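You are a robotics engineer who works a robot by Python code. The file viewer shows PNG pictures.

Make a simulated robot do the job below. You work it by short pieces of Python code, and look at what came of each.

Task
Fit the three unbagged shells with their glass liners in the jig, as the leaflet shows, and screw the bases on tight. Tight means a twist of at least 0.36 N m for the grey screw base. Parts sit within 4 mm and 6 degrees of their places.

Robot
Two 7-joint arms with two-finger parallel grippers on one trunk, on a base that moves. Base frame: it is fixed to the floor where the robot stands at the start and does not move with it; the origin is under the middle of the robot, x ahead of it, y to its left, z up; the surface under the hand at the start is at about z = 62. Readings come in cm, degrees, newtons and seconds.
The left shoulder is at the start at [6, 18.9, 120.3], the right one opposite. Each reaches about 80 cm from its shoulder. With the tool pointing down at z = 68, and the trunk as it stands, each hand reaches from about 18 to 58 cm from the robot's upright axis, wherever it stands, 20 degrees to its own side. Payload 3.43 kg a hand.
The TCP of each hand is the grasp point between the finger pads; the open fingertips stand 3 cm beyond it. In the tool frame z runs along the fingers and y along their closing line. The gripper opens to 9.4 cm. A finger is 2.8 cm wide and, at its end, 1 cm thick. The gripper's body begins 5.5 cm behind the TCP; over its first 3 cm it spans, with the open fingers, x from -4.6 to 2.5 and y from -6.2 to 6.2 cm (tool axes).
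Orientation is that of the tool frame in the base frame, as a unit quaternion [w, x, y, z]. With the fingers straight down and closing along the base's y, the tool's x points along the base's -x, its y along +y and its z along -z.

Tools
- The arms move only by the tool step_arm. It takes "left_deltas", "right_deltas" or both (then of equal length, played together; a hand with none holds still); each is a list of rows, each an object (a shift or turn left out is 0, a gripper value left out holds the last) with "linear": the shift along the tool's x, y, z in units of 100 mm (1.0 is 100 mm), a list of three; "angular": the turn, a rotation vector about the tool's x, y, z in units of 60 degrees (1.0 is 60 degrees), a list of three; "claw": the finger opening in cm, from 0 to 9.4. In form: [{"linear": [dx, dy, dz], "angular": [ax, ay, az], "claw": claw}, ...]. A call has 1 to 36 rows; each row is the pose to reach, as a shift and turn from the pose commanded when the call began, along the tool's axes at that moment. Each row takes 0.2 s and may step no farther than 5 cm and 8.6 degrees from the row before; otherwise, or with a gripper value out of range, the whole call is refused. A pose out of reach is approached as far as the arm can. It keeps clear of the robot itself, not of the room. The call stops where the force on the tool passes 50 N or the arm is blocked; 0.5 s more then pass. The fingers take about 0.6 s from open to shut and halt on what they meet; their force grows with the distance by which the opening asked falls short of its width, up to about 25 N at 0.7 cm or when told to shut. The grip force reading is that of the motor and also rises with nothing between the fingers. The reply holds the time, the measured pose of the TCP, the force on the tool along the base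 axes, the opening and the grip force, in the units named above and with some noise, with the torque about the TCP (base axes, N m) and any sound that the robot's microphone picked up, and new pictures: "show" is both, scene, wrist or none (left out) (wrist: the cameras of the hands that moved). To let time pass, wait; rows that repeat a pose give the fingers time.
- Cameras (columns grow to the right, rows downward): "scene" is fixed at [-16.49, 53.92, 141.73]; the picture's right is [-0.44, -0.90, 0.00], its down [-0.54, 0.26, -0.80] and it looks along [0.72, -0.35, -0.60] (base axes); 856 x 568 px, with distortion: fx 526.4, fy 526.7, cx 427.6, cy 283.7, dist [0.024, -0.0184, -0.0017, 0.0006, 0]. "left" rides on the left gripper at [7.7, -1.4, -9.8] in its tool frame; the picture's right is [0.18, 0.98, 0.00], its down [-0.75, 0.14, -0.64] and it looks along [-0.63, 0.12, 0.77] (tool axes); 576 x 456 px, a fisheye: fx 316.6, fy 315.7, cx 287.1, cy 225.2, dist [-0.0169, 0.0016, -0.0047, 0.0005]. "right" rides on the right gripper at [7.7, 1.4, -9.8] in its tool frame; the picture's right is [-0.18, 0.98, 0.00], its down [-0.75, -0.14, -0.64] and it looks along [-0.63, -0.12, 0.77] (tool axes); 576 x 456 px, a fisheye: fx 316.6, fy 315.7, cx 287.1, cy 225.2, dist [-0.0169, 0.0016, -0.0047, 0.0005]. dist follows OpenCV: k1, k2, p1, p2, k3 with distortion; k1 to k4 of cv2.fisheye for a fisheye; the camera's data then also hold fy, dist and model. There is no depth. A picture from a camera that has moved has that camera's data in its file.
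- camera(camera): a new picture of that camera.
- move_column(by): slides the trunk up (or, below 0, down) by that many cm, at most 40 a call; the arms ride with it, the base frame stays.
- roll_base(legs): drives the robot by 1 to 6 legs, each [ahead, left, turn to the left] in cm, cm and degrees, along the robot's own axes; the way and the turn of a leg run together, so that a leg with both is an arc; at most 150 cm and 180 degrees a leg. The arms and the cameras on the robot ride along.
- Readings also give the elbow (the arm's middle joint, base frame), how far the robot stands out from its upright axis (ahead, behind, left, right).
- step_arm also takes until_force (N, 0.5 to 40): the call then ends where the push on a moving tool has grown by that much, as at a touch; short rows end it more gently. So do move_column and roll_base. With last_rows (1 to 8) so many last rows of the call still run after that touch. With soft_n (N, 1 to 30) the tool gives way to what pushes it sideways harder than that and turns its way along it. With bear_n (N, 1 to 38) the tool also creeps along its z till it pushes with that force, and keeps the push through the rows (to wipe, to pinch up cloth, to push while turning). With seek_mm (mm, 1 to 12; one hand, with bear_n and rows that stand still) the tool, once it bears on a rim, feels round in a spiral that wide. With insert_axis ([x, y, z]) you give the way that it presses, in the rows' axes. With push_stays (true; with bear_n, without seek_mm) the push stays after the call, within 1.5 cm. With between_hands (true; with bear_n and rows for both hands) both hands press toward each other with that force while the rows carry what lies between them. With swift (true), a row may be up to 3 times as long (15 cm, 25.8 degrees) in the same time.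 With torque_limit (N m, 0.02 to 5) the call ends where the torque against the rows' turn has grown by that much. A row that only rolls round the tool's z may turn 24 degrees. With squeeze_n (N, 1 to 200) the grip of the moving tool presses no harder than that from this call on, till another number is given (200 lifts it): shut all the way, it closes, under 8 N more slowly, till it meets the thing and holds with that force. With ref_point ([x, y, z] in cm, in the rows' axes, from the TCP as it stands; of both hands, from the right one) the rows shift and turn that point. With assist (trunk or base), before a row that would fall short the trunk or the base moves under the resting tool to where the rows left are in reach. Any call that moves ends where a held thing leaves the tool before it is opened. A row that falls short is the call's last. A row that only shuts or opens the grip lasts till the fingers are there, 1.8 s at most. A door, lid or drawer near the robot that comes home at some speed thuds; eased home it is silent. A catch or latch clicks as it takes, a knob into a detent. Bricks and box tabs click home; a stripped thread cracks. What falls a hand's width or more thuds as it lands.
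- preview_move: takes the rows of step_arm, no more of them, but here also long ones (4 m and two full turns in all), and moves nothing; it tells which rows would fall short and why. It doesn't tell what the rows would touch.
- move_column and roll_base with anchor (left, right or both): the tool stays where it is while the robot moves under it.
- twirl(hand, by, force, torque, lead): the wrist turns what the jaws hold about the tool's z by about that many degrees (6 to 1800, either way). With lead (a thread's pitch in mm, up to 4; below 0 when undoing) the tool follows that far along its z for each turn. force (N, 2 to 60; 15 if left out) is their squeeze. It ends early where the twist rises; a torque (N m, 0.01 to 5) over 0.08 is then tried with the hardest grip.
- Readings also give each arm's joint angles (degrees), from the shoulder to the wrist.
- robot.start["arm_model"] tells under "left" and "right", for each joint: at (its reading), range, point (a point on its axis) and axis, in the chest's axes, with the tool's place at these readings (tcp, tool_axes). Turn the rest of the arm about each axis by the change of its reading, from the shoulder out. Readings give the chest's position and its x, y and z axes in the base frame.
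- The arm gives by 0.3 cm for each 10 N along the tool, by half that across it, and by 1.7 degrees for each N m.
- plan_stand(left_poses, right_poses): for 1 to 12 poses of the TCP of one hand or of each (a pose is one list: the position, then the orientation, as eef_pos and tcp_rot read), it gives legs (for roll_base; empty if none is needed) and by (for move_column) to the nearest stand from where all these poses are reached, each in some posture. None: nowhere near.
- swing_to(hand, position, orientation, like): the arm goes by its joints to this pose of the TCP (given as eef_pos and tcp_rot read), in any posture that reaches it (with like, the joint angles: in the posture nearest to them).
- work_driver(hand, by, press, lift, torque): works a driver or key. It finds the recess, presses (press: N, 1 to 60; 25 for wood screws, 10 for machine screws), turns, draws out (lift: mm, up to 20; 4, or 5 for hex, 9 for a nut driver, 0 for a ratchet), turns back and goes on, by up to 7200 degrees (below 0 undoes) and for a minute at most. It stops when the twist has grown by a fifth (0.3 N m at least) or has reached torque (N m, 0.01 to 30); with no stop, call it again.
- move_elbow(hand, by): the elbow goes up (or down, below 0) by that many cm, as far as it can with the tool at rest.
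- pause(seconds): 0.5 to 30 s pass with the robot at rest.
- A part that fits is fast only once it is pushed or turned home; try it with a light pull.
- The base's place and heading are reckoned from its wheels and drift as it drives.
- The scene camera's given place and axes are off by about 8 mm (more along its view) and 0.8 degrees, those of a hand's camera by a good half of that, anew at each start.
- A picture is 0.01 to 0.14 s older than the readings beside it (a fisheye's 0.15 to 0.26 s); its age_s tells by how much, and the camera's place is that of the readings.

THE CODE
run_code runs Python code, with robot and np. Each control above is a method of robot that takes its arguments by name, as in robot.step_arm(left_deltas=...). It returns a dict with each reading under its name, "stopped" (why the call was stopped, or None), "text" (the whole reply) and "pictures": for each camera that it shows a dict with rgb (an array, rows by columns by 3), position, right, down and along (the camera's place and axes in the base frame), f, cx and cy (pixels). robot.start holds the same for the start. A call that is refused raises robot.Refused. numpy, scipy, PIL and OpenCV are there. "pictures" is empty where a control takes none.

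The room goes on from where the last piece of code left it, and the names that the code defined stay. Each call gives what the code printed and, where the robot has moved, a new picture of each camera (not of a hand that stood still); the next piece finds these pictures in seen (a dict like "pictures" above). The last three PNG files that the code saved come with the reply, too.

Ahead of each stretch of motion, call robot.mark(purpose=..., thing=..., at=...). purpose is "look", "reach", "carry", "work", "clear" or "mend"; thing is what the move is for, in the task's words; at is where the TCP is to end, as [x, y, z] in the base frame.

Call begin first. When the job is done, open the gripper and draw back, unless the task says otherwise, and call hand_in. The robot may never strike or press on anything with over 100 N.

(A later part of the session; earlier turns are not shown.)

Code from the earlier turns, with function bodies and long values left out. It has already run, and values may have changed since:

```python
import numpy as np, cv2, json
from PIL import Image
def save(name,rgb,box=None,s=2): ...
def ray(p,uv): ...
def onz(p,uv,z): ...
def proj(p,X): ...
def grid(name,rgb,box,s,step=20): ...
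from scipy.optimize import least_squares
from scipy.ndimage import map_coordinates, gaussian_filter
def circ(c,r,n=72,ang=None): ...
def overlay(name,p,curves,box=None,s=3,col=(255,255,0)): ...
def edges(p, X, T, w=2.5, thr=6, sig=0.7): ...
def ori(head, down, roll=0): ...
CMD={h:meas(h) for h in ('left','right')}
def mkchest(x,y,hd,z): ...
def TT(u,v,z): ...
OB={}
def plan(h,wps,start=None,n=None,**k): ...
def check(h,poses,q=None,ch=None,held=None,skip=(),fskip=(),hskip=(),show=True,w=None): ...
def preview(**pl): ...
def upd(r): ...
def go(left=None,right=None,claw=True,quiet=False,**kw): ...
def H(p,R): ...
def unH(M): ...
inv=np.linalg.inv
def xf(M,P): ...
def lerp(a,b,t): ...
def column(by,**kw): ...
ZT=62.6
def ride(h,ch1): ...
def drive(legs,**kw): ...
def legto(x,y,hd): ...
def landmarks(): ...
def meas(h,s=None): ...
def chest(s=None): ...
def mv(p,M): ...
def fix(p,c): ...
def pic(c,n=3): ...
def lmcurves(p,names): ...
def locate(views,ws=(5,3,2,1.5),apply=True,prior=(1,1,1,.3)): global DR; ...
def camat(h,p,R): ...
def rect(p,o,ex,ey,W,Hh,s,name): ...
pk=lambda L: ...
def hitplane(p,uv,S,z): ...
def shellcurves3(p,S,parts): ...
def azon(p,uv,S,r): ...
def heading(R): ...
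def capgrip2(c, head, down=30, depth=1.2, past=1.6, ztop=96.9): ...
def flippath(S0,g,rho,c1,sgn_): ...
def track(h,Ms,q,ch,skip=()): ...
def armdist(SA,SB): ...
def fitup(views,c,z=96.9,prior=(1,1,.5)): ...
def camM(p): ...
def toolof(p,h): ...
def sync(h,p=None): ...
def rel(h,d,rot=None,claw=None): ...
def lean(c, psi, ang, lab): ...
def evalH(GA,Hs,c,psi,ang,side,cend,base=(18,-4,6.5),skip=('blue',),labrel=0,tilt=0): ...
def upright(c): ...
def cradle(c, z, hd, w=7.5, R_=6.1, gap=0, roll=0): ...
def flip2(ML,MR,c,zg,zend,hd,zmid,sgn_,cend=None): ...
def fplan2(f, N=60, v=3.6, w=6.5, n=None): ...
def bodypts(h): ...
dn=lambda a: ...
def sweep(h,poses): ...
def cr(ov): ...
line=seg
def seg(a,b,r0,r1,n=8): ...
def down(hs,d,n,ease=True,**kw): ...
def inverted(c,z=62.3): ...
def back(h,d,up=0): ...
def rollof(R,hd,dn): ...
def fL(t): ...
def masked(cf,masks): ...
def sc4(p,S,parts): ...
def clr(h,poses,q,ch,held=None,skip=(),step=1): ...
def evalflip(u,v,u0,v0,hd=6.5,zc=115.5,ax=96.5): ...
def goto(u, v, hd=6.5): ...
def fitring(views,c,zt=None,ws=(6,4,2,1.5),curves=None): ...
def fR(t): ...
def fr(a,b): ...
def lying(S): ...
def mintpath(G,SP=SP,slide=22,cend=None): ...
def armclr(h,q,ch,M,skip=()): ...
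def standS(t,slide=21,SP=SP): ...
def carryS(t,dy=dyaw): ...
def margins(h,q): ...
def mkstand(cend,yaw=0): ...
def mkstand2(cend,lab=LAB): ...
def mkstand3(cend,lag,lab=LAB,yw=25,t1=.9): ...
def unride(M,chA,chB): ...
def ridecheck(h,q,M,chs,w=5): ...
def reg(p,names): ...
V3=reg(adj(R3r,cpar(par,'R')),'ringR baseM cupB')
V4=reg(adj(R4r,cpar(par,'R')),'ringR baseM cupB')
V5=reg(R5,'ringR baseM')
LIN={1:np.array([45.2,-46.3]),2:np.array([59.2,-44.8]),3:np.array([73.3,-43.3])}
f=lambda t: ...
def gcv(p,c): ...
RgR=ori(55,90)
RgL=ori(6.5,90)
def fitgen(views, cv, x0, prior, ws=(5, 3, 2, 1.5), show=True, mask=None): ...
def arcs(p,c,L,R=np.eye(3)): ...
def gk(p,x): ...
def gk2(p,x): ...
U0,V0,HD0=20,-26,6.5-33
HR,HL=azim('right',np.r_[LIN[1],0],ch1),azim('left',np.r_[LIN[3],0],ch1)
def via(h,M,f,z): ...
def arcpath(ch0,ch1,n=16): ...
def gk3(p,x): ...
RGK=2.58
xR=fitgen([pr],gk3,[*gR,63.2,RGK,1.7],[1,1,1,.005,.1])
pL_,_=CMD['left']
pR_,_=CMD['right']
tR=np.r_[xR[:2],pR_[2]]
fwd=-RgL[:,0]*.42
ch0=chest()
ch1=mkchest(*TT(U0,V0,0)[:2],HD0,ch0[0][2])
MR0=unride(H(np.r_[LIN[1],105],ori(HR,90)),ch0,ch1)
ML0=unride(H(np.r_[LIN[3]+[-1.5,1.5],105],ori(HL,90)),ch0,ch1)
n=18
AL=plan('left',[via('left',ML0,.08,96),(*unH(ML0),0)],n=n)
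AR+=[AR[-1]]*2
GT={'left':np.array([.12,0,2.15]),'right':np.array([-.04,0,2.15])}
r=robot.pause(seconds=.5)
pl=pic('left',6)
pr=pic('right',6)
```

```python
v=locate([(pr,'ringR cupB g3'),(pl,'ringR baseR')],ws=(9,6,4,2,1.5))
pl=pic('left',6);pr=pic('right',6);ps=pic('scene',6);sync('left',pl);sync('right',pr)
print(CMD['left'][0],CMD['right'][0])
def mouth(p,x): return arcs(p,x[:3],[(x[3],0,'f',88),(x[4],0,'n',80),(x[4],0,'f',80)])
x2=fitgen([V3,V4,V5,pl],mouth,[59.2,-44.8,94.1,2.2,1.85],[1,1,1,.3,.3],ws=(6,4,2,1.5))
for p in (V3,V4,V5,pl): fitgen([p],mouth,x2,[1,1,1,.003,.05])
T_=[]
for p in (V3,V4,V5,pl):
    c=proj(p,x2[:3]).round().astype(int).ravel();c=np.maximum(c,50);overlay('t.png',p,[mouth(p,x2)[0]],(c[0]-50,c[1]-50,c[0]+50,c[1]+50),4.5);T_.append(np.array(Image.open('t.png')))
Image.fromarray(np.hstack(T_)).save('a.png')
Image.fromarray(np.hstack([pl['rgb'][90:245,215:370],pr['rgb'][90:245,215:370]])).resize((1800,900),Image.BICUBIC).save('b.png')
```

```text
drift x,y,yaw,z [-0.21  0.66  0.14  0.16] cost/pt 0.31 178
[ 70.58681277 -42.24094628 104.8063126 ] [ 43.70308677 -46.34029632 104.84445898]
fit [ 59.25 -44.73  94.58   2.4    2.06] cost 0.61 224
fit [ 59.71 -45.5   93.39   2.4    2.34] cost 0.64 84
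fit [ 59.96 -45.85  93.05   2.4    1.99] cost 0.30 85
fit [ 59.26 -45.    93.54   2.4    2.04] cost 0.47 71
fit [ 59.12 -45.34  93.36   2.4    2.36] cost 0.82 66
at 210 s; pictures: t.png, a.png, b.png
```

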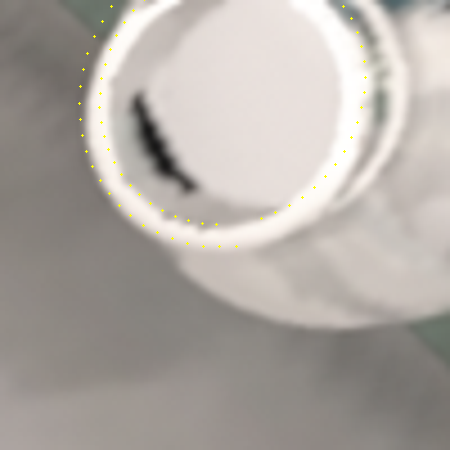

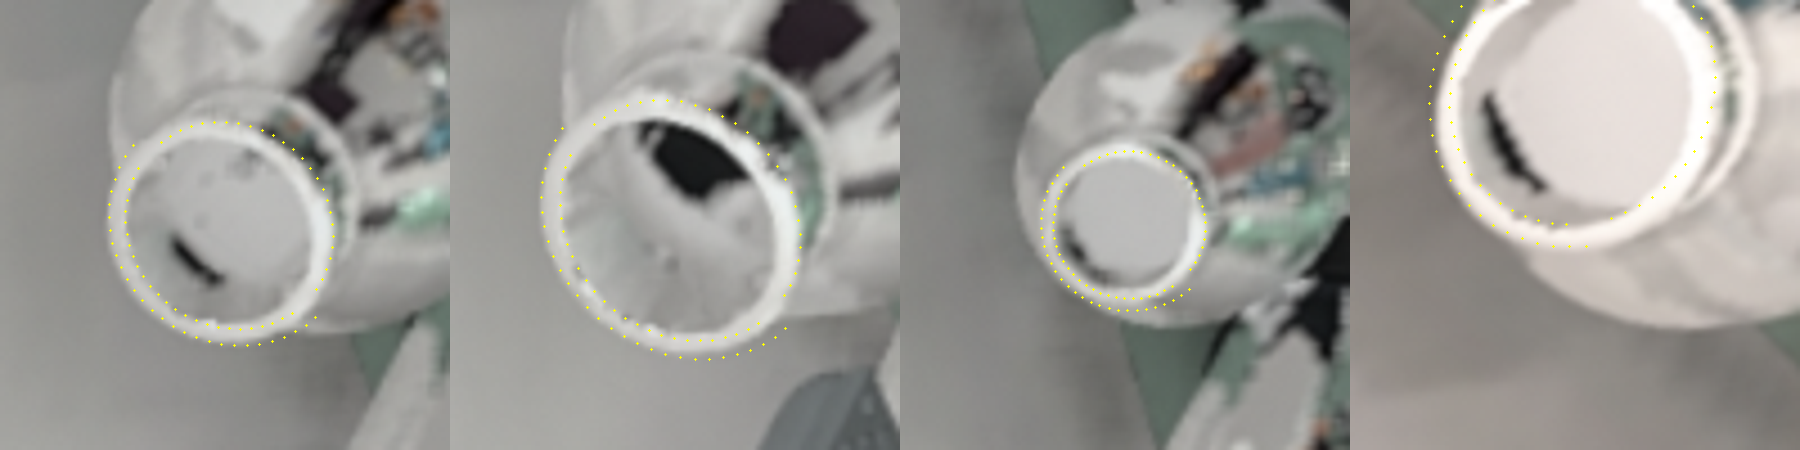

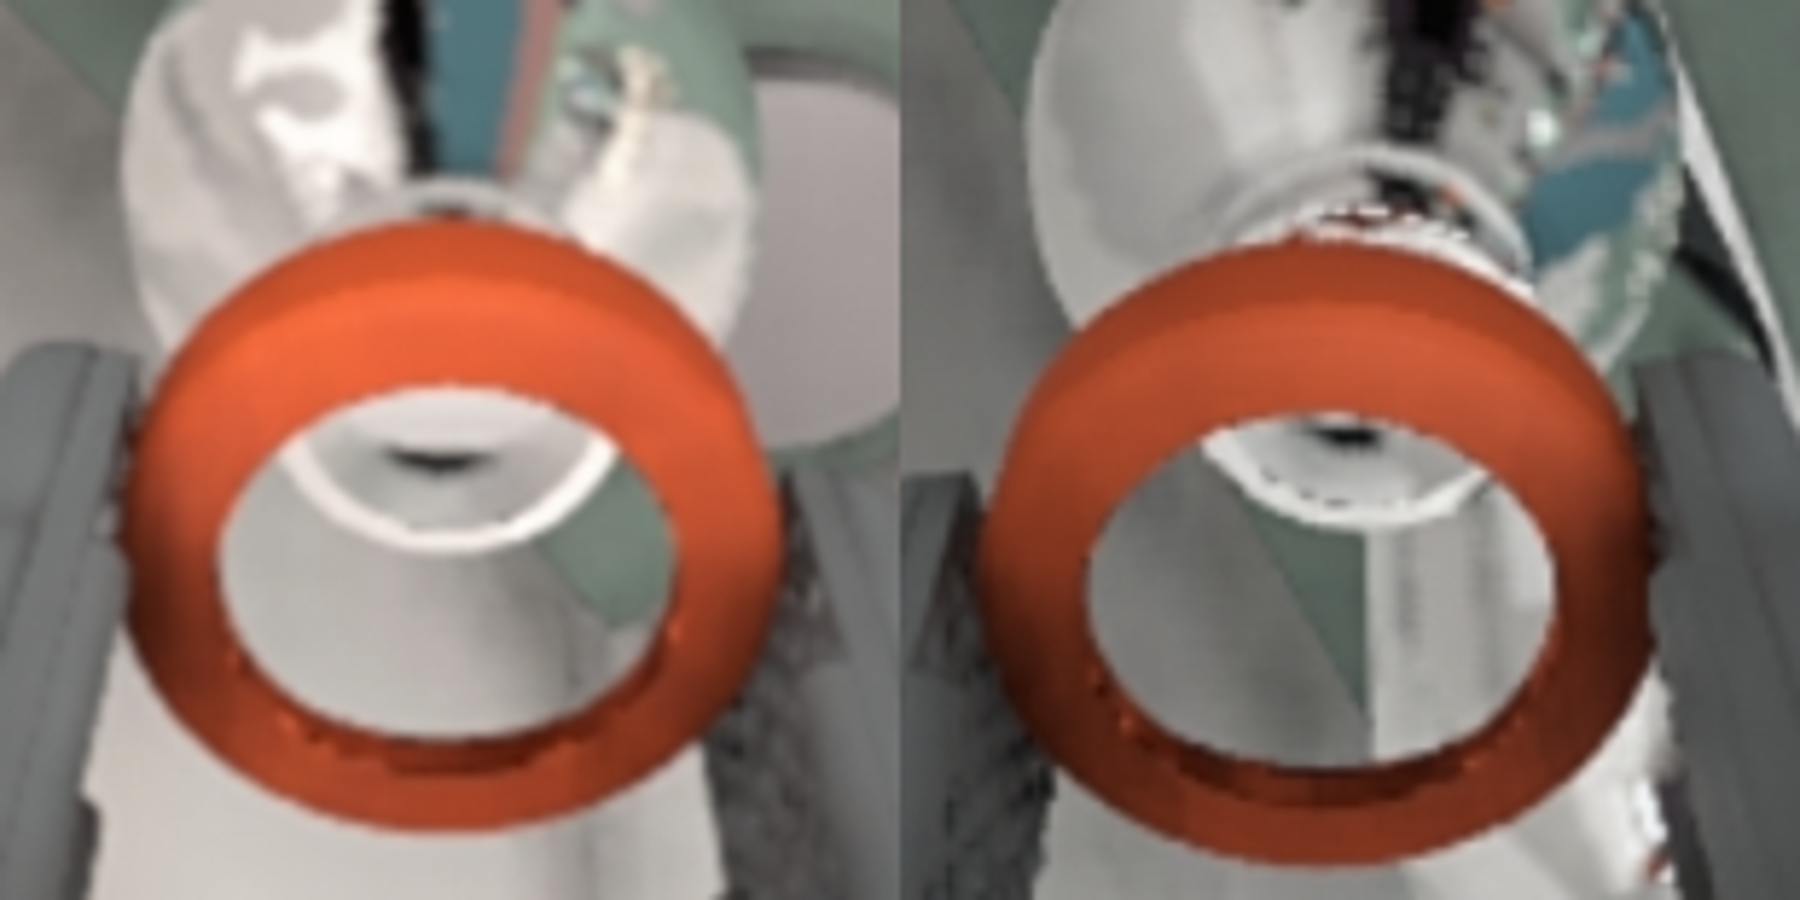

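```python
def edges_s(p,X,T,c,w,sign):
    # strongest edge with given polarity (bright inside -> darker outside when sign=+1)
    edges(p,X[:2],T[:2],1);G=p['_g0.7'].mean(0);u=proj(p,X).reshape(-1,2);u2=proj(p,X+T*.01).reshape(-1,2);t=u2-u;t/=np.linalg.norm(t,axis=1,keepdims=True);n=np.c_[-t[:,1],t[:,0]]
    n*=np.sign(((u-proj(p,c).reshape(1,2))*n).sum(1))[:,None];s=np.arange(-w,w+.01,.1);q=u[:,None]+n[:,None]*s[None,:,None]
    f=lambda q:map_coordinates(G,[q[...,1],q[...,0]],order=3,prefilter=False,mode='nearest');g=sign*(f(q-n[:,None]*.5)-f(q+n[:,None]*.5));i=g.argmax(1)
    ok=(i>0)&(i<len(s)-1)&(g.max(1)>5)&(u[:,0]>3)&(u[:,1]>3);e=u+n*s[i][:,None]
    rgb=p['rgb'].astype(float)
    for d in (-3,0,3):
        k=np.clip((e+n*d).round().astype(int),0,[rgb.shape[1]-1,rgb.shape[0]-1]);cc=rgb[k[:,1],k[:,0]];ok&=~(cc[:,0]>1.35*cc[:,1]+8)
    return e,n,ok
def fitmouth(views,x0,prior,amax=80,ws=(6,4,2),inner=True,show=True,Ms=None):
    x0=np.array(x0,float);x=x0.copy()
    def cv(p,x,k): return arcs(p,x[:3],[(x[3+k],0,'f',amax if k==0 else min(amax,60))])
    ks=(0,1) if inner else (0,)
    for w in ws:
        ob=[(p,k,*edges_s(p,*cv(p,x,k),x[:3],w,1-2*k)) for p in views for k in ks]
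        def res(x):
            r=[(x-x0)/np.array(prior)]
            for p,k,u,n,ok in ob: e=((proj(p,cv(p,x,k)[0])-u)*n).sum(1)[ok];r.append(np.sign(e)*np.sqrt(np.log1p((e/0.7)**2)))
            return np.concatenate(r)
        s=least_squares(res,x);x=s.x
    if show: print('mouth',x.round(2),'cost %.2f'%(2*s.cost/len(s.fun)),len(s.fun))
    return x
x2=fitmouth([V3,V4,V5,pl],[59.2,-44.8,94.1,2.25,1.9],[1,1,1,.3,.3])
for p in (V3,V4,V5,pl): fitmouth([p],x2,[1,1,1,.003,.05])
for nm,p,c in (('L3',pl,(292,155)),('R1',pr,(296,150))):
    for z in (93.7,94.1,94.5):
        x=fitmouth([p],[*onz(p,c,z),*x2[3:]],[1,1,.005,.1,.1],amax=55)
grid('a.png',ps['rgb'],(605,85,660,150),14,5)
```

```text
mouth [ 59.36 -45.    94.51   2.2    1.81] cost 0.37 182
mouth [ 59.14 -44.7   95.09   2.2    1.82] cost 0.12 51
mouth [ 59.2  -44.8   94.79   2.2    1.83] cost 0.19 50
mouth [ 59.19 -44.91  94.76   2.2    1.74] cost 0.24 48
mouth [ 59.36 -45.    94.48   2.2    1.83] cost 0.11 46
mouth [ 73.16 -43.7   93.7    2.23   1.87] cost 0.09 41
mouth [ 72.97 -43.58  94.1    2.2    1.85] cost 0.09 41
mouth [ 72.77 -43.46  94.5    2.18   1.83] cost 0.08 41
mouth [ 46.42 -46.74  93.7    2.15   1.83] cost 0.15 38
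mouth [ 46.2  -46.67  94.1    2.14   1.82] cost 0.15 37
mouth [ 45.98 -46.6   94.5    2.12   1.81] cost 0.16 37
at 210 s; pictures: a.png
```

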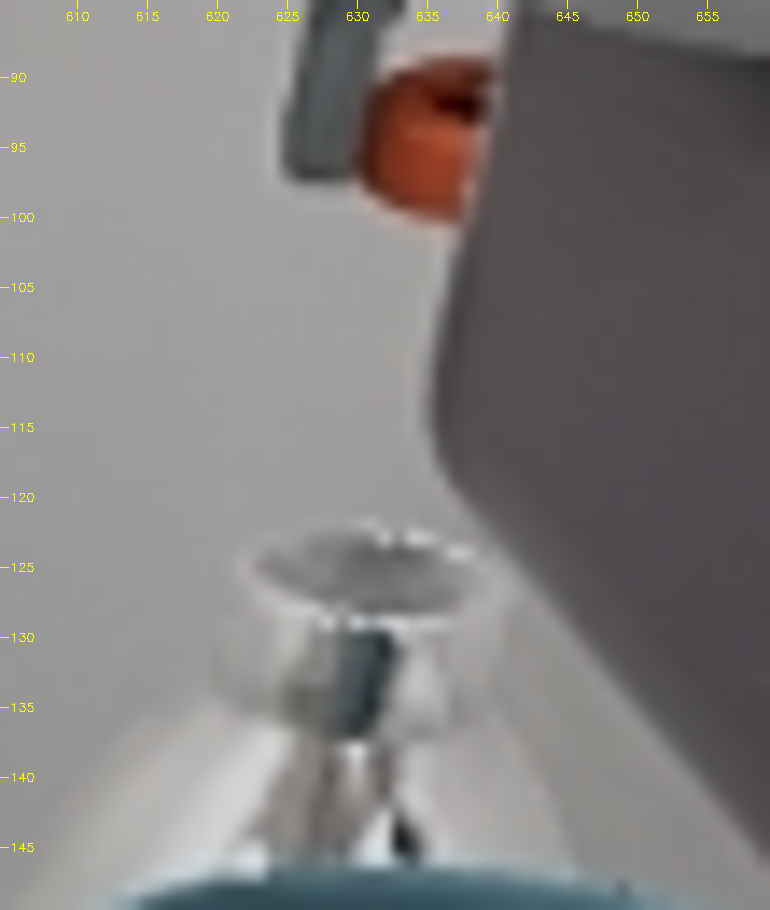

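```python
LIN[1]=np.array([46.1,-46.63]);LIN[2]=np.array([59.36,-45.0]);LIN[3]=np.array([72.87,-43.52])
for i,c in LIN.items(): OB['lin%d'%i]=[(*c,5.5,ZT,87),(*c,4.4,86,90.5),(*c,2.6,89,94.8)];OB['rack%d'%i]=[(*c,5.9,ZT,71)]
plA,prA=pl,pr
RL_,RR_=ori(HL,90),ori(HR,90)
def over(h,c,R,z): return np.r_[c,z]-R@(GT[h]*[1,1,0])
AL=line('left',(over('left',LIN[3],RL_,99.6),RL_),5);AR=line('right',(over('right',LIN[1],RR_,99.6),RR_),5)
AL+=[AL[-1]]*2;AR+=[AR[-1]]*2
check('left',AL,w=5);check('right',AR,w=5);preview(left=AL,right=AR)
r=go(left=AL,right=AR)
pl=pic('left',6);pr=pic('right',6);ps=pic('scene',4)
X3=fitmouth([plA,pl],[*LIN[3],94.3,2.2,1.83],[1,1,1,.1,.1],amax=55,ws=(8,5,3,2));X1=fitmouth([prA,pr],[*LIN[1],94.3,2.2,1.83],[1,1,1,.1,.1],amax=55,ws=(8,5,3,2))
overlay('t.png',pl,[circ(X3[:3],X3[3]),circ(X3[:3],X3[4])],(215,90,370,245),5.8);a=np.array(Image.open('t.png'));overlay('t.png',pr,[circ(X1[:3],X1[3]),circ(X1[:3],X1[4])],(215,90,370,245),5.8)
Image.fromarray(np.hstack([a,np.array(Image.open('t.png'))])).save('t.png')
print(xf(inv(toolof(pl,'left')),[X3[:3]]).round(2),xf(inv(toolof(pr,'right')),[X1[:3]]).round(2))
```

```text
left n 7 ikerr 0.02 qend [-15.  77. -17.  82.   0.  39.   0.] qmin [-16.  67. -17.  82.   0.  38.  -0.] qmax [-15.  77. -17.  93.   0.  39.   0.] 
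    [(('fing', 'lin3'), (1.8, 6)), (('body', 'wallR'), (6.3, 4)), (('fing', 'lin2'), (7.7, 2)), (('arm', 'wallR'), (8.0, 4)), (('fing', 'wallR'), (8.6, 6))]
right n 7 ikerr 0.01 qend [-19.  38.  23. 121.   1.  -2.  -1.] qmin [-19.  29.  20. 121.   1.  -2.  -3.] qmax [-19.  38.  23. 130.   3.   0.  -1.] 
    [(('fing', 'lin1'), (1.8, 6)), (('body', 'wallR'), (5.7, 4)), (('arm', 'wallR'), (7.0, 4)), (('fing', 'wallR'), (8.0, 6)), (('fing', 'lin2'), (9.2, 6))]
every row is in reach
t 211.2 stopped: None
  left [72.07, -44.83, 99.6] F [-1.0, -0.6, 0.3] T [0.01, 0.02, 0.02] w 5.02 g 23.8 q [-15.6, 76.0, -16.5, 82.9, -0.1, 37.2, 0.0]
  right [45.48, -47.29, 99.55] F [0.2, 0.8, 0.4] T [-0.01, -0.01, 0.01] w 5.0 g 25.3 q [-20.0, 39.6, 22.1, 121.9, 2.6, -4.0, -2.7]
  | left joints allow a turn about the tool's z of: [170.0, -170.0]
  | right joints allow a turn about the tool's z of: [330.0, -330.0]
mouth [ 71.84 -42.85  96.36   2.09   1.82] cost 0.44 67
mouth [ 45.59 -46.44  95.34   2.03   1.78] cost 0.61 65
[[ 1.25 -0.22  3.3 ]] [[ 0.52 -0.03  4.32]]
at 211 s; pictures: scene, right, left, t.png
```

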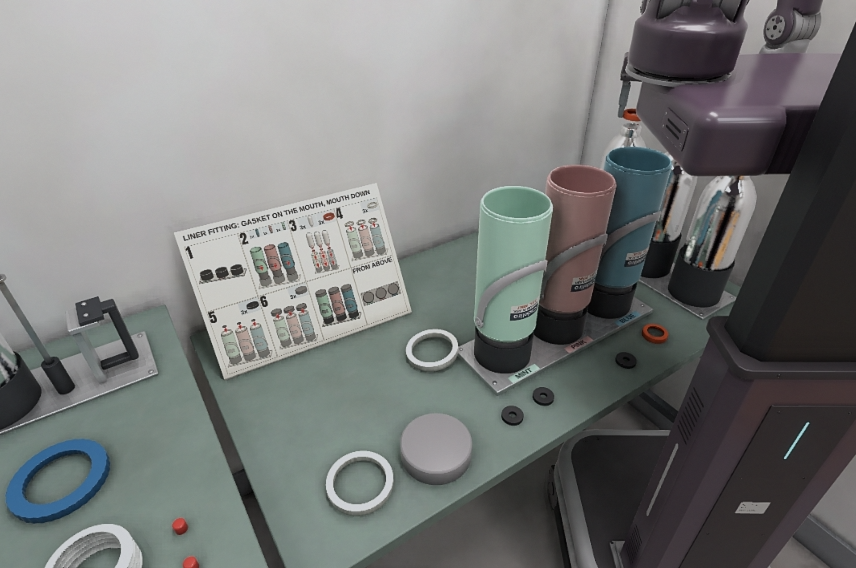

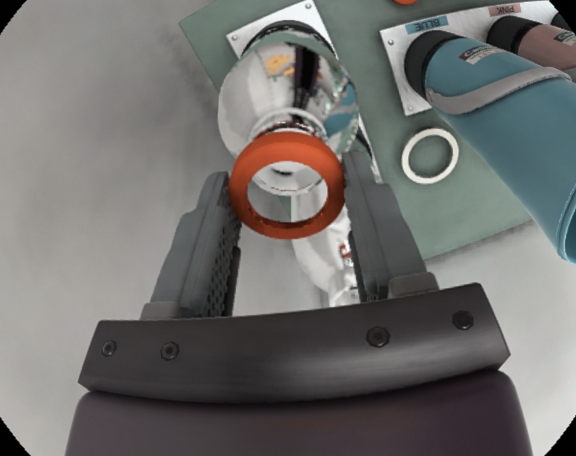

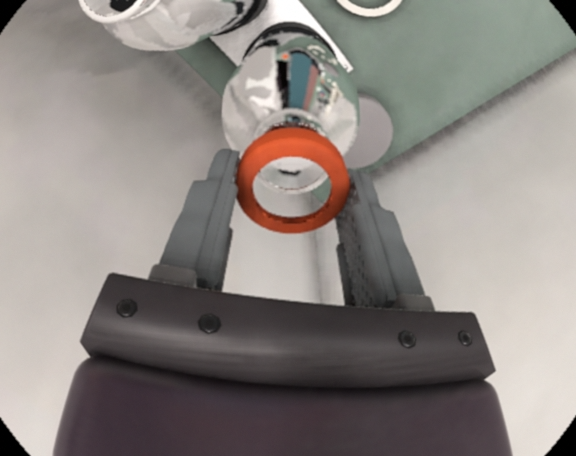

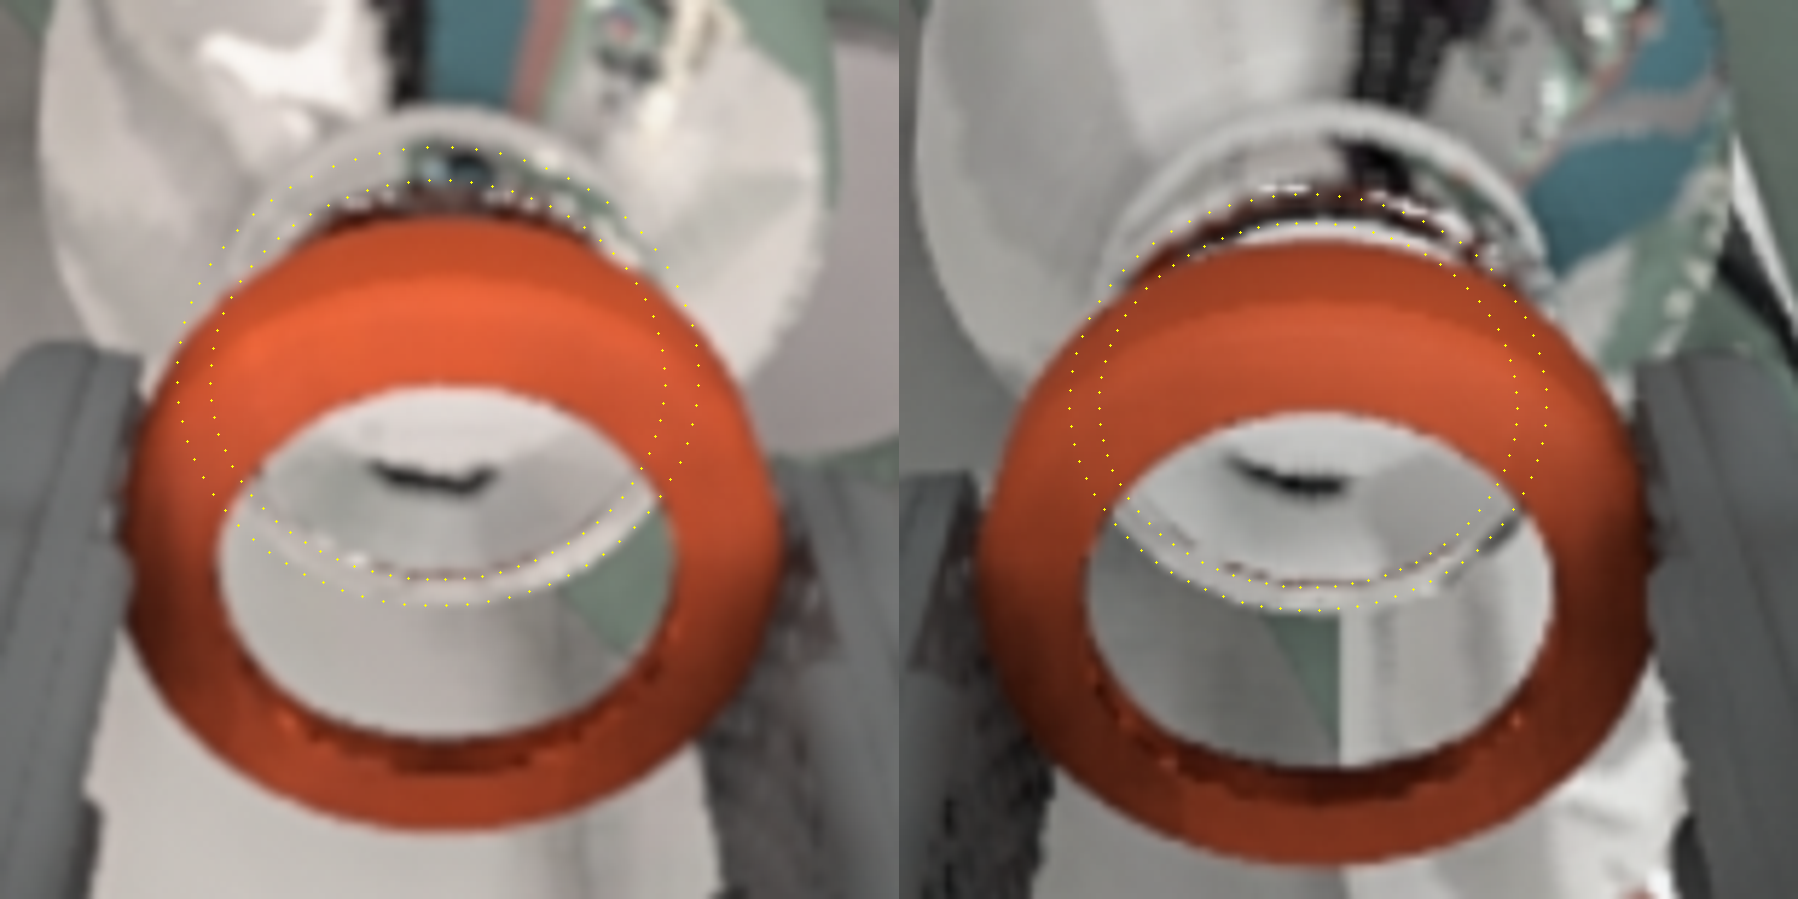

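```python
ps=pic('scene',10)
ML_=toolof(pl,'left');gt=xf(ML_,[GT['left']])[0]
overlay('a.png',ps,[circ(gt,2.58,36),circ(gt-[0,0,1],2.58,36),circ((*LIN[3],94.3),2.2,36)],(610,95,655,145),22)
print(gt,proj(ps,gt),proj(ps,gt-[0,0,1]),proj(ps,np.r_[LIN[3],94.3]))
for h,p,far,near in (('right',pr,(288.0,195.5),(287.3,127.7)),('right',prA,(293.8,180.3),(296,128.6))):
    M=toolof(p,h)
    for z in (93.7,94.3,94.9):
        a,b=onz(p,far,z),onz(p,near,z);print(z,'dia %.2f'%np.linalg.norm(a-b),((a+b)/2).round(2),xf(inv(M),[(a+b)/2]).round(2))
for z in (93.7,94.3,94.9):
    for p,far in ((pl,(291.3,194.2)),(plA,(292.4,184.7))):
        a=onz(p,far,z);d=a[:2]-p['position'][:2];d/=np.linalg.norm(d);print(z,(a[:2]-2.2*d).round(2),end=' ')
    print()
```

```text
[ 72.81709881 -43.45783296  97.51271413] [634.09733841 113.00978983] [633.09876349 117.30054877] [630.96645043 126.52282398]
93.7 dia 4.33 [ 46.62 -46.63  93.7 ] [[-0.52 -0.09  5.96]]
94.3 dia 4.16 [ 46.31 -46.53  94.3 ] [[-0.2  -0.03  5.36]]
94.9 dia 3.99 [ 45.99 -46.43  94.9 ] [[0.13 0.03 4.76]]
93.7 dia 4.28 [ 46.41 -46.68  93.7 ] [[-2.73  0.04 11.14]]
94.3 dia 4.16 [ 46.12 -46.6   94.3 ] [[-2.42  0.08 10.54]]
94.9 dia 4.04 [ 45.82 -46.52  94.9 ] [[-2.12  0.12  9.94]]
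93.7 [ 73.32 -43.71] 93.7 [ 73.18 -43.7 ] 
94.3 [ 72.98 -43.5 ] 94.3 [ 72.86 -43.5 ] 
94.9 [ 72.63 -43.29] 94.9 [ 72.54 -43.3 ]
at 211 s; pictures: a.png
```

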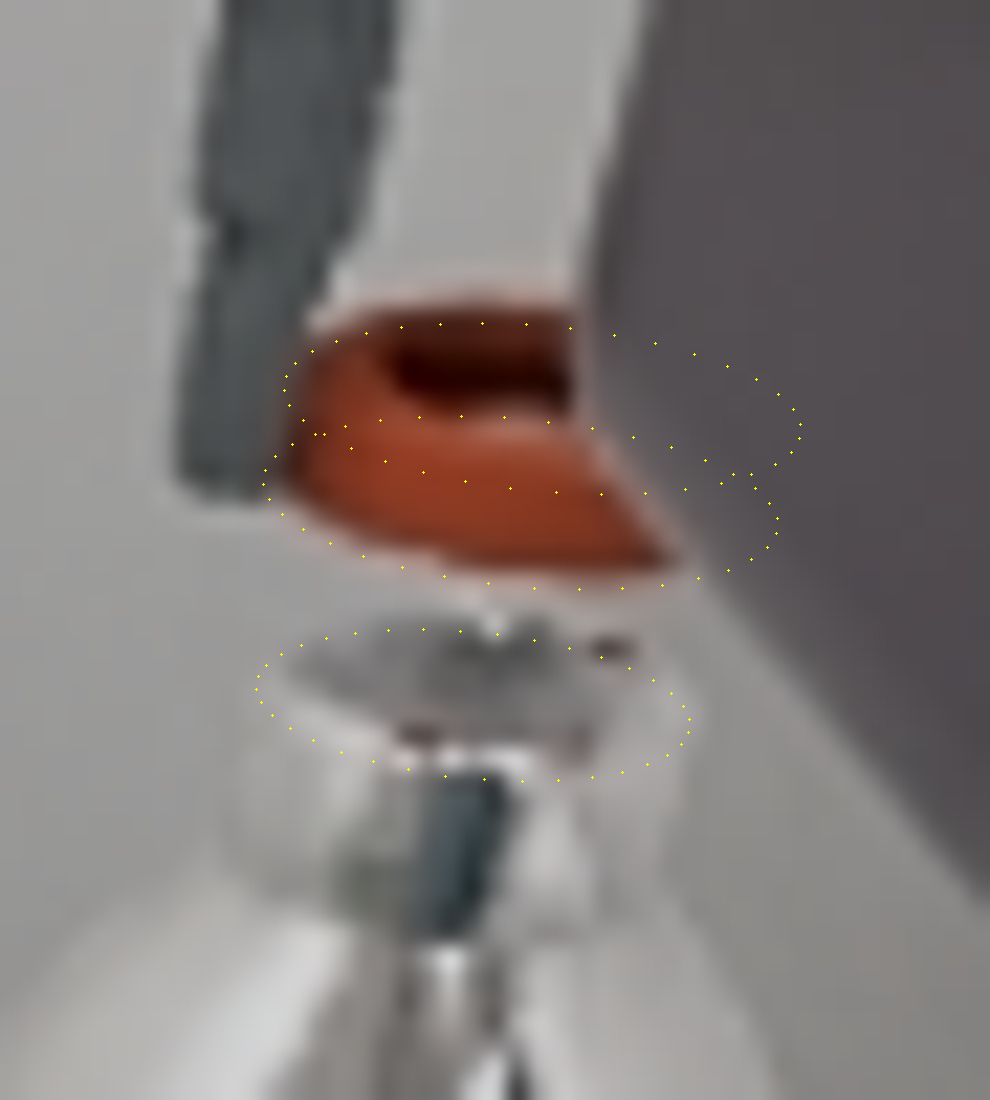

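```python
sync('right',pr);sync('left',pl)
robot.mark(purpose='work',thing='orange gasket',at=[46.3,-46.55,96.7])
p,R=CMD['right'];t=over('right',[46.28,-46.53],RR_,0)
A=[(np.r_[lerp(p[:2],t[:2],min(1,(i+1)/2)),z],RR_,0) for i,z in enumerate([99.1,98.6,98.2,97.9,97.65,97.4,97.2,97.0,96.8,96.6,96.4,96.2,96.0])]
r=go(right=A,until_force=3)
pr=pic('right',4);save('a.png',pr['rgb'],(200,70,380,250),5)
```

```text
t 213.4 stopped: stopped in row 8 (right hand): the force on the tool changed by as much as was asked; the commanded pose now lies on the row's line, as far along as the tool got
  right [45.58, -47.3, 97.36] F [-0.1, 0.7, -0.2] T [0.03, -0.01, 0.03] w 5.0 g 24.8 q [-19.5, 43.5, 23.3, 118.5, -0.3, -5.2, -0.8]
  | right joints allow a turn about the tool's z of: [170.0, -330.0]
  | stopped in row 8 (right hand): the force on the tool changed by as much as was asked; the commanded pose now lies on the row's line, as far along as the tool got
at 213 s; pictures: scene, right, a.png
```

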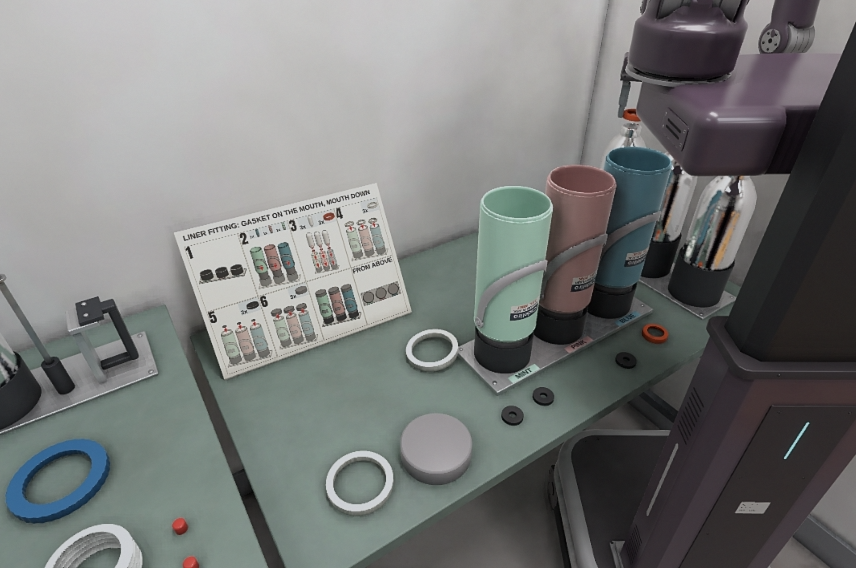

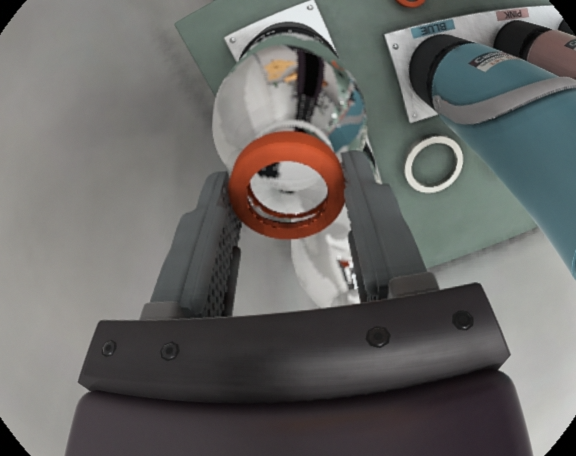

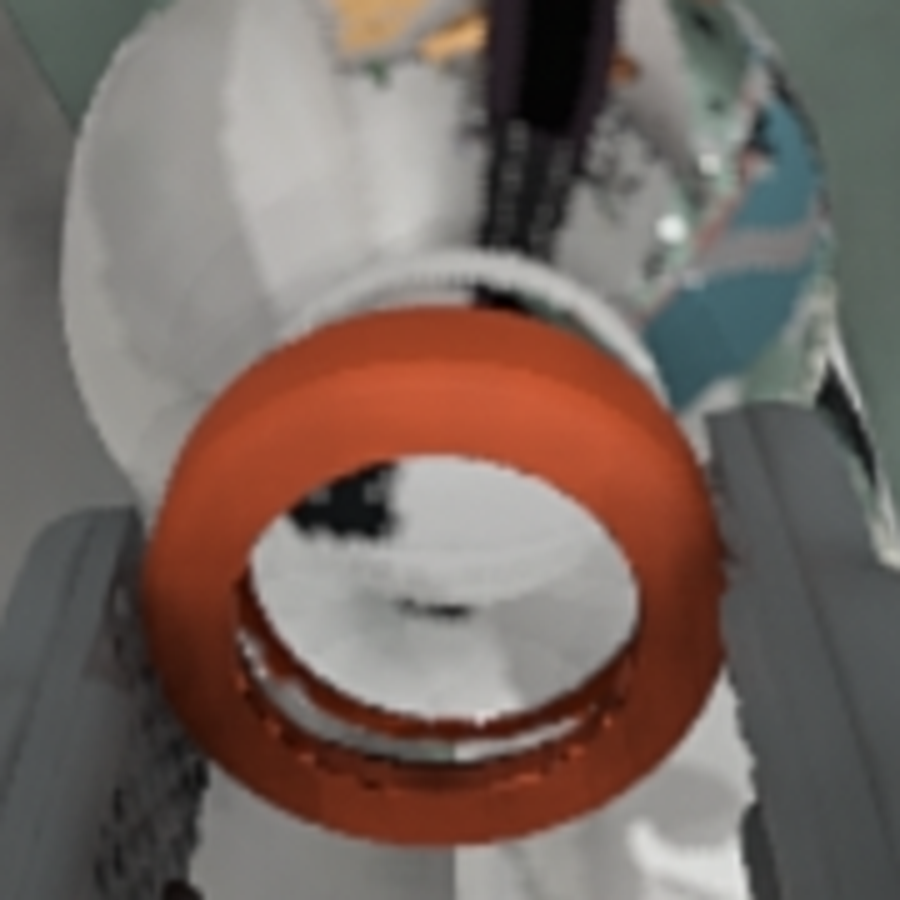

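```python
def ontool(p,h,uv,z):
    Mi=inv(toolof(p,h));o=xf(Mi,[p['position']])[0];d=ray(p,np.array(uv,float))@Mi[:3,:3].T;return o+d*((z-o[2])/d[:,2])[:,None]
pk=lambda L:np.array(L,float)/5+[199.6,69.6]
def cfit(P,R=None):
    s=least_squares(lambda c:np.hypot(P[:,0]-c[0],P[:,1]-c[1])-(R or c[2]),[0,0,2.]);return s.x.round(2)
outer=pk([(245,620),(275,668),(330,708),(390,730),(450,737),(510,731),(570,706),(615,672)])
inner=pk([(252,570),(268,620),(305,672),(360,705),(440,719),(520,712),(590,677),(635,620)])
for z in (3.0,3.2): print(z,cfit(ontool(pr,'right',outer,z+.05),2.2),cfit(ontool(pr,'right',inner,z+.1),1.82))
top=pk([(145,600),(175,720),(260,800),(350,837),(450,847),(560,825),(660,760),(720,660),(220,440),(320,378),(430,360),(540,375),(640,440)])
print('gasket top',cfit(ontool(pr,'right',top,2.15)),cfit(ontool(pr,'right',top,2.4)))
overlay('a.png',pr,[xf(toolof(pr,'right'),circ((0,0,3.15),2.2)),xf(toolof(pr,'right'),circ((0,0,2.15),2.58))],(200,70,380,250),5)
```

```text
3.0 [0.19 0.15 2.  ] [-0.07  0.09  2.  ]
3.2 [0.03 0.12 2.  ] [-0.23  0.05  2.  ]
gasket top [-0.06 -0.06  2.63] [-0.23 -0.09  2.68]
at 213 s; pictures: a.png
```

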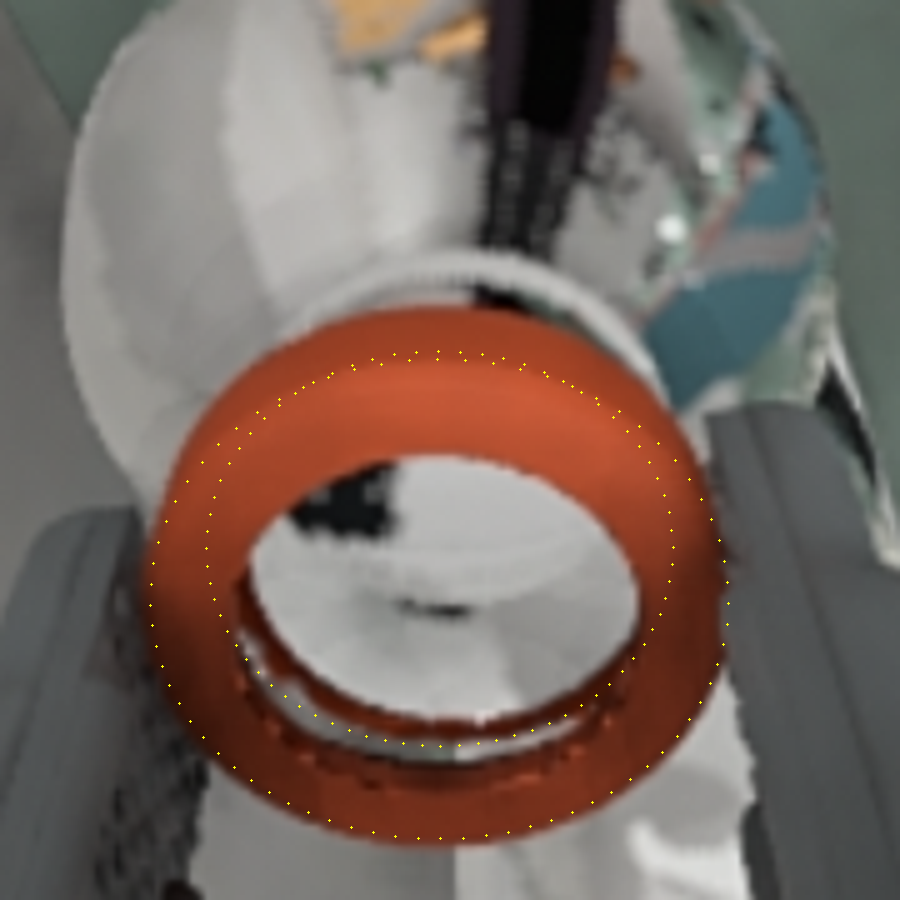

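```python
sync('right',pr);p,R=CMD['right'];d=R@np.array([.18,.2,0])
A=[(p+d*.7+[0,0,.1],R,0),(p+d+[0,0,.05],R,0)]+[(p+d-[0,0,z],R,0) for z in (.1,.28,.46,.64,.82,1.0,1.18,1.36)]
r=go(right=A,until_force=4)
pr=pic('right',4);save('a.png',pr['rgb'],(200,70,380,250),5)
```

```text
t 215.6 stopped: stopped in row 9 (right hand): the force on the tool changed by as much as was asked; the commanded pose now lies on the row's line, as far along as the tool got
  right [45.71, -47.26, 96.58] F [0.7, -1.2, 0.1] T [-0.16, -0.03, -0.04] w 5.0 g 24.9 q [-20.0, 44.7, 23.9, 117.6, 1.2, -6.1, -1.8]
  | right joints allow a turn about the tool's z of: [170.0, -330.0]
  | heard: snap
  | stopped in row 9 (right hand): the force on the tool changed by as much as was asked; the commanded pose now lies on the row's line, as far along as the tool got
at 216 s; pictures: scene, right, a.png
```

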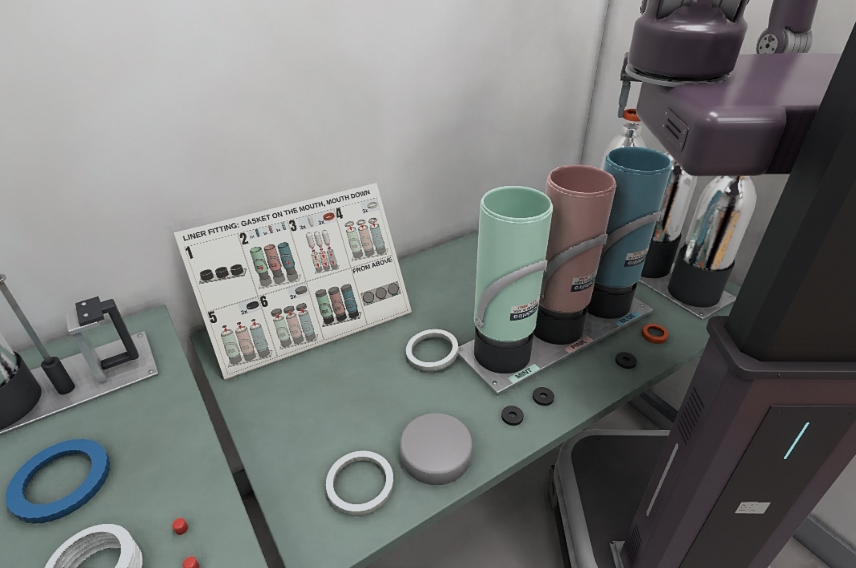

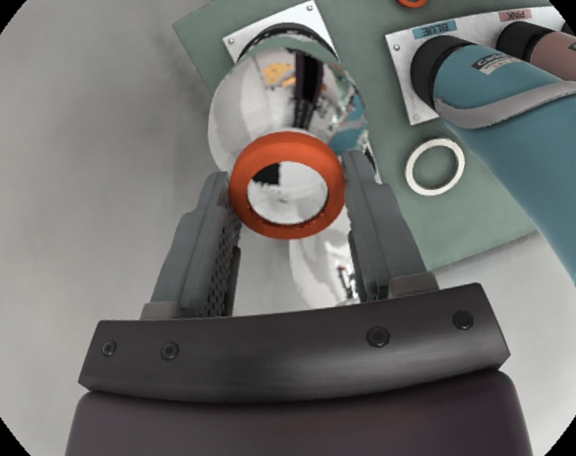

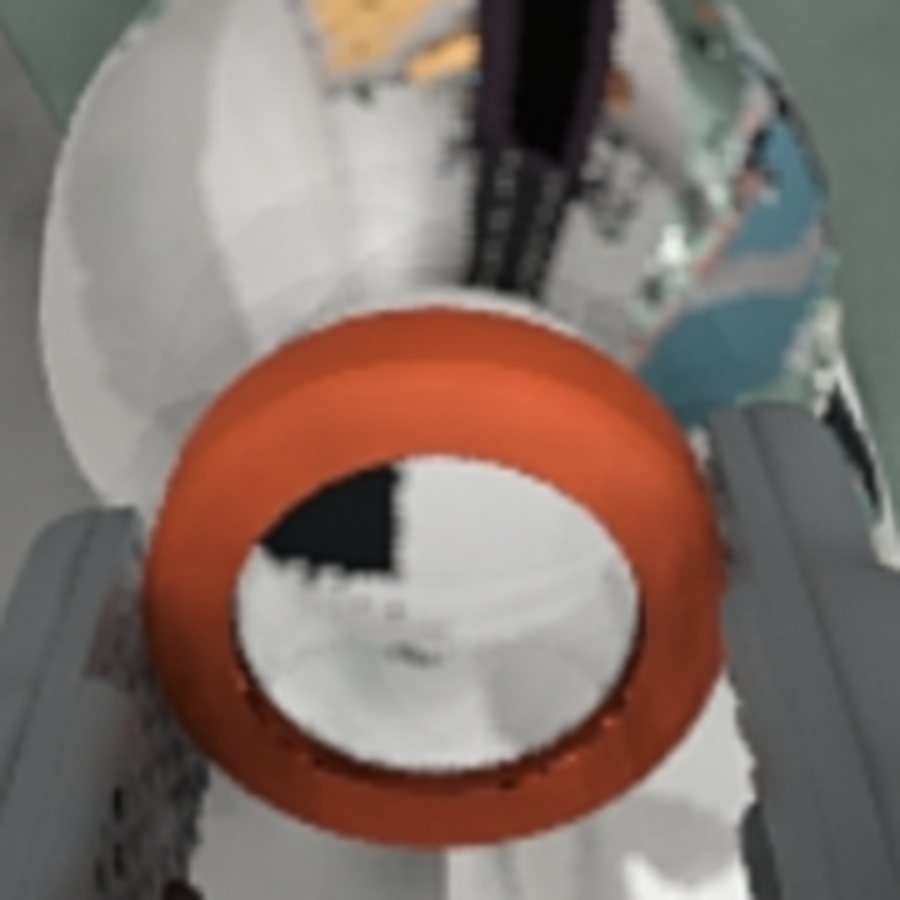

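```python
robot.mark(purpose='work',thing='orange gasket',at=[float(LIN[3][0]),float(LIN[3][1]),96.6])
p,R=CMD['left']
A=[(np.r_[p[:2],z],RL_,0) for z in [99.1,98.6,98.2,97.9,97.65,97.4,97.2,97.0,96.8,96.6,96.4,96.2,96.0]]
r=go(left=A,until_force=4)
pl=pic('left',4);save('a.png',pl['rgb'],(200,70,380,250),5)
```

```text
t 217.9 stopped: stopped in row 9 (left hand): the force on the tool changed by as much as was asked; the commanded pose now lies on the row's line, as far along as the tool got
  left [72.22, -44.92, 97.34] F [0.1, 0.3, -0.5] T [-0.02, -0.01, -0.02] w 5.02 g 24.0 q [-15.7, 78.8, -15.6, 80.5, -0.2, 35.6, 0.3]
  | left joints allow a turn about the tool's z of: [170.0, -170.0]
  | stopped in row 9 (left hand): the force on the tool changed by as much as was asked; the commanded pose now lies on the row's line, as far along as the tool got
at 218 s; pictures: scene, left, a.png
```

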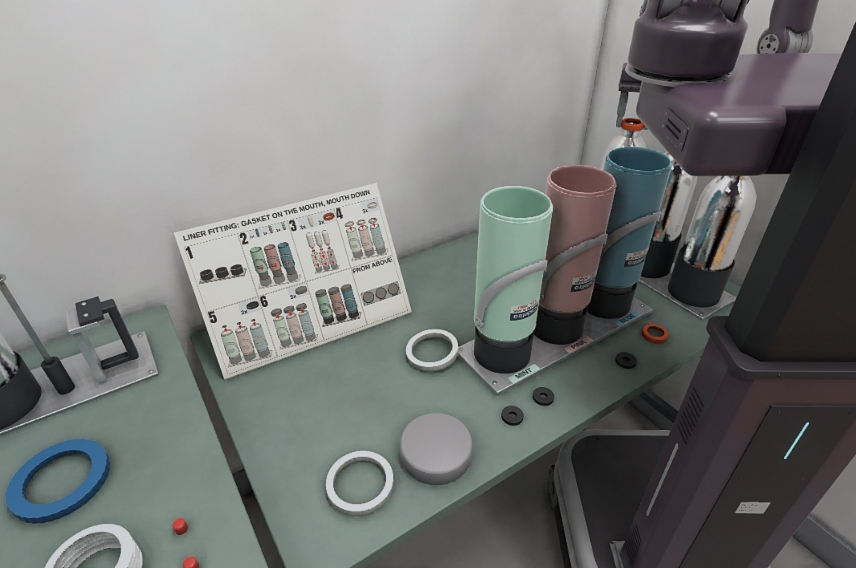

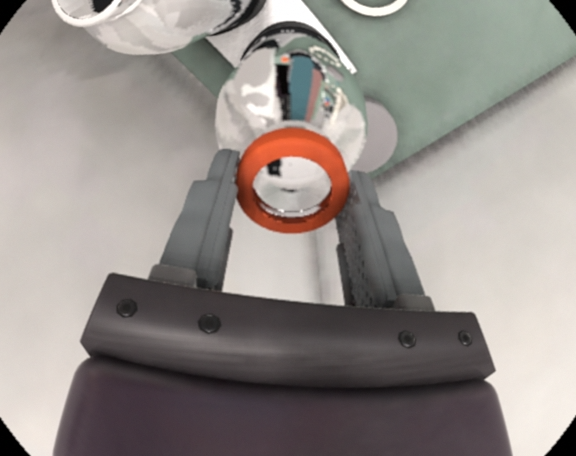

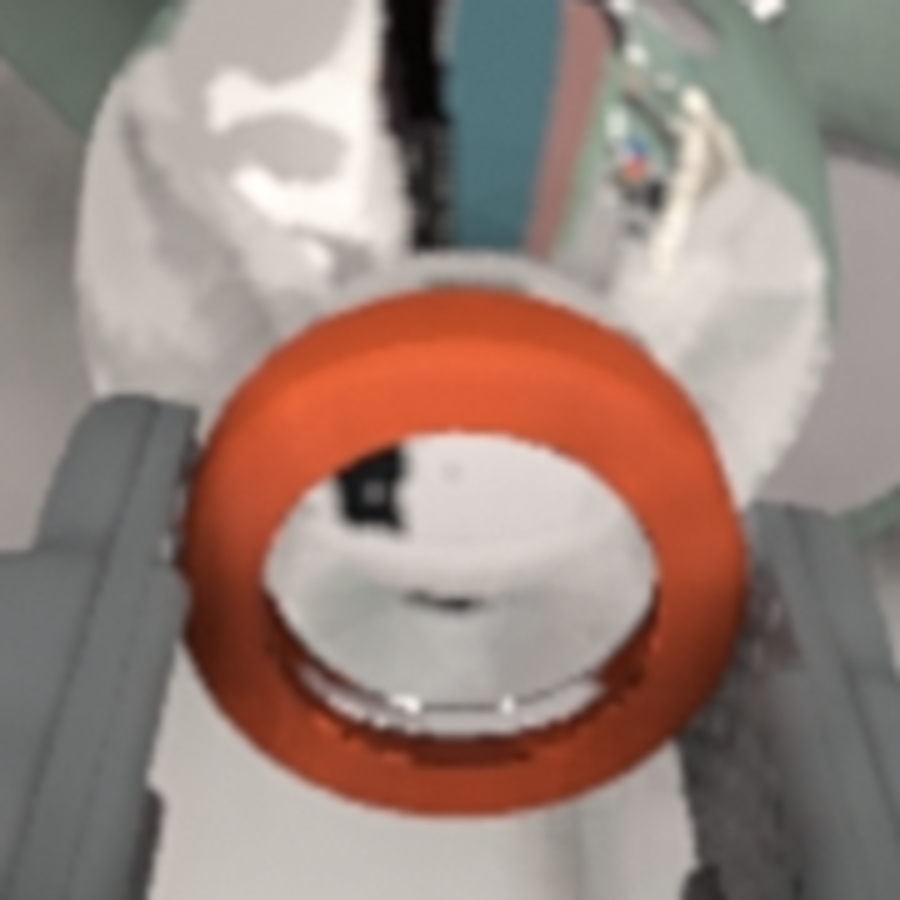

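```python
pl=pic('left',10)
grid('a.png',pl['rgb'],(240,165,345,235),16,5)
inner=pk([(270,585),(300,640),(345,680),(405,705),(460,709),(510,704),(590,672),(635,630),(655,590)])
for z in (3.0,3.2): print(z,cfit(ontool(pl,'left',inner,z+.1),1.82))
top=pk([(185,560),(205,670),(280,760),(370,805),(460,817),(570,798),(665,745),(730,650),(748,560),(260,420),(350,357),(460,337),(570,355),(670,420)])
print('gasket top',cfit(ontool(pl,'left',top,2.15)))
```

```text
3.0 [0.03 0.12 2.  ]
3.2 [-0.12  0.16  2.  ]
gasket top [0.2  0.09 2.58]
at 218 s; pictures: a.png
```

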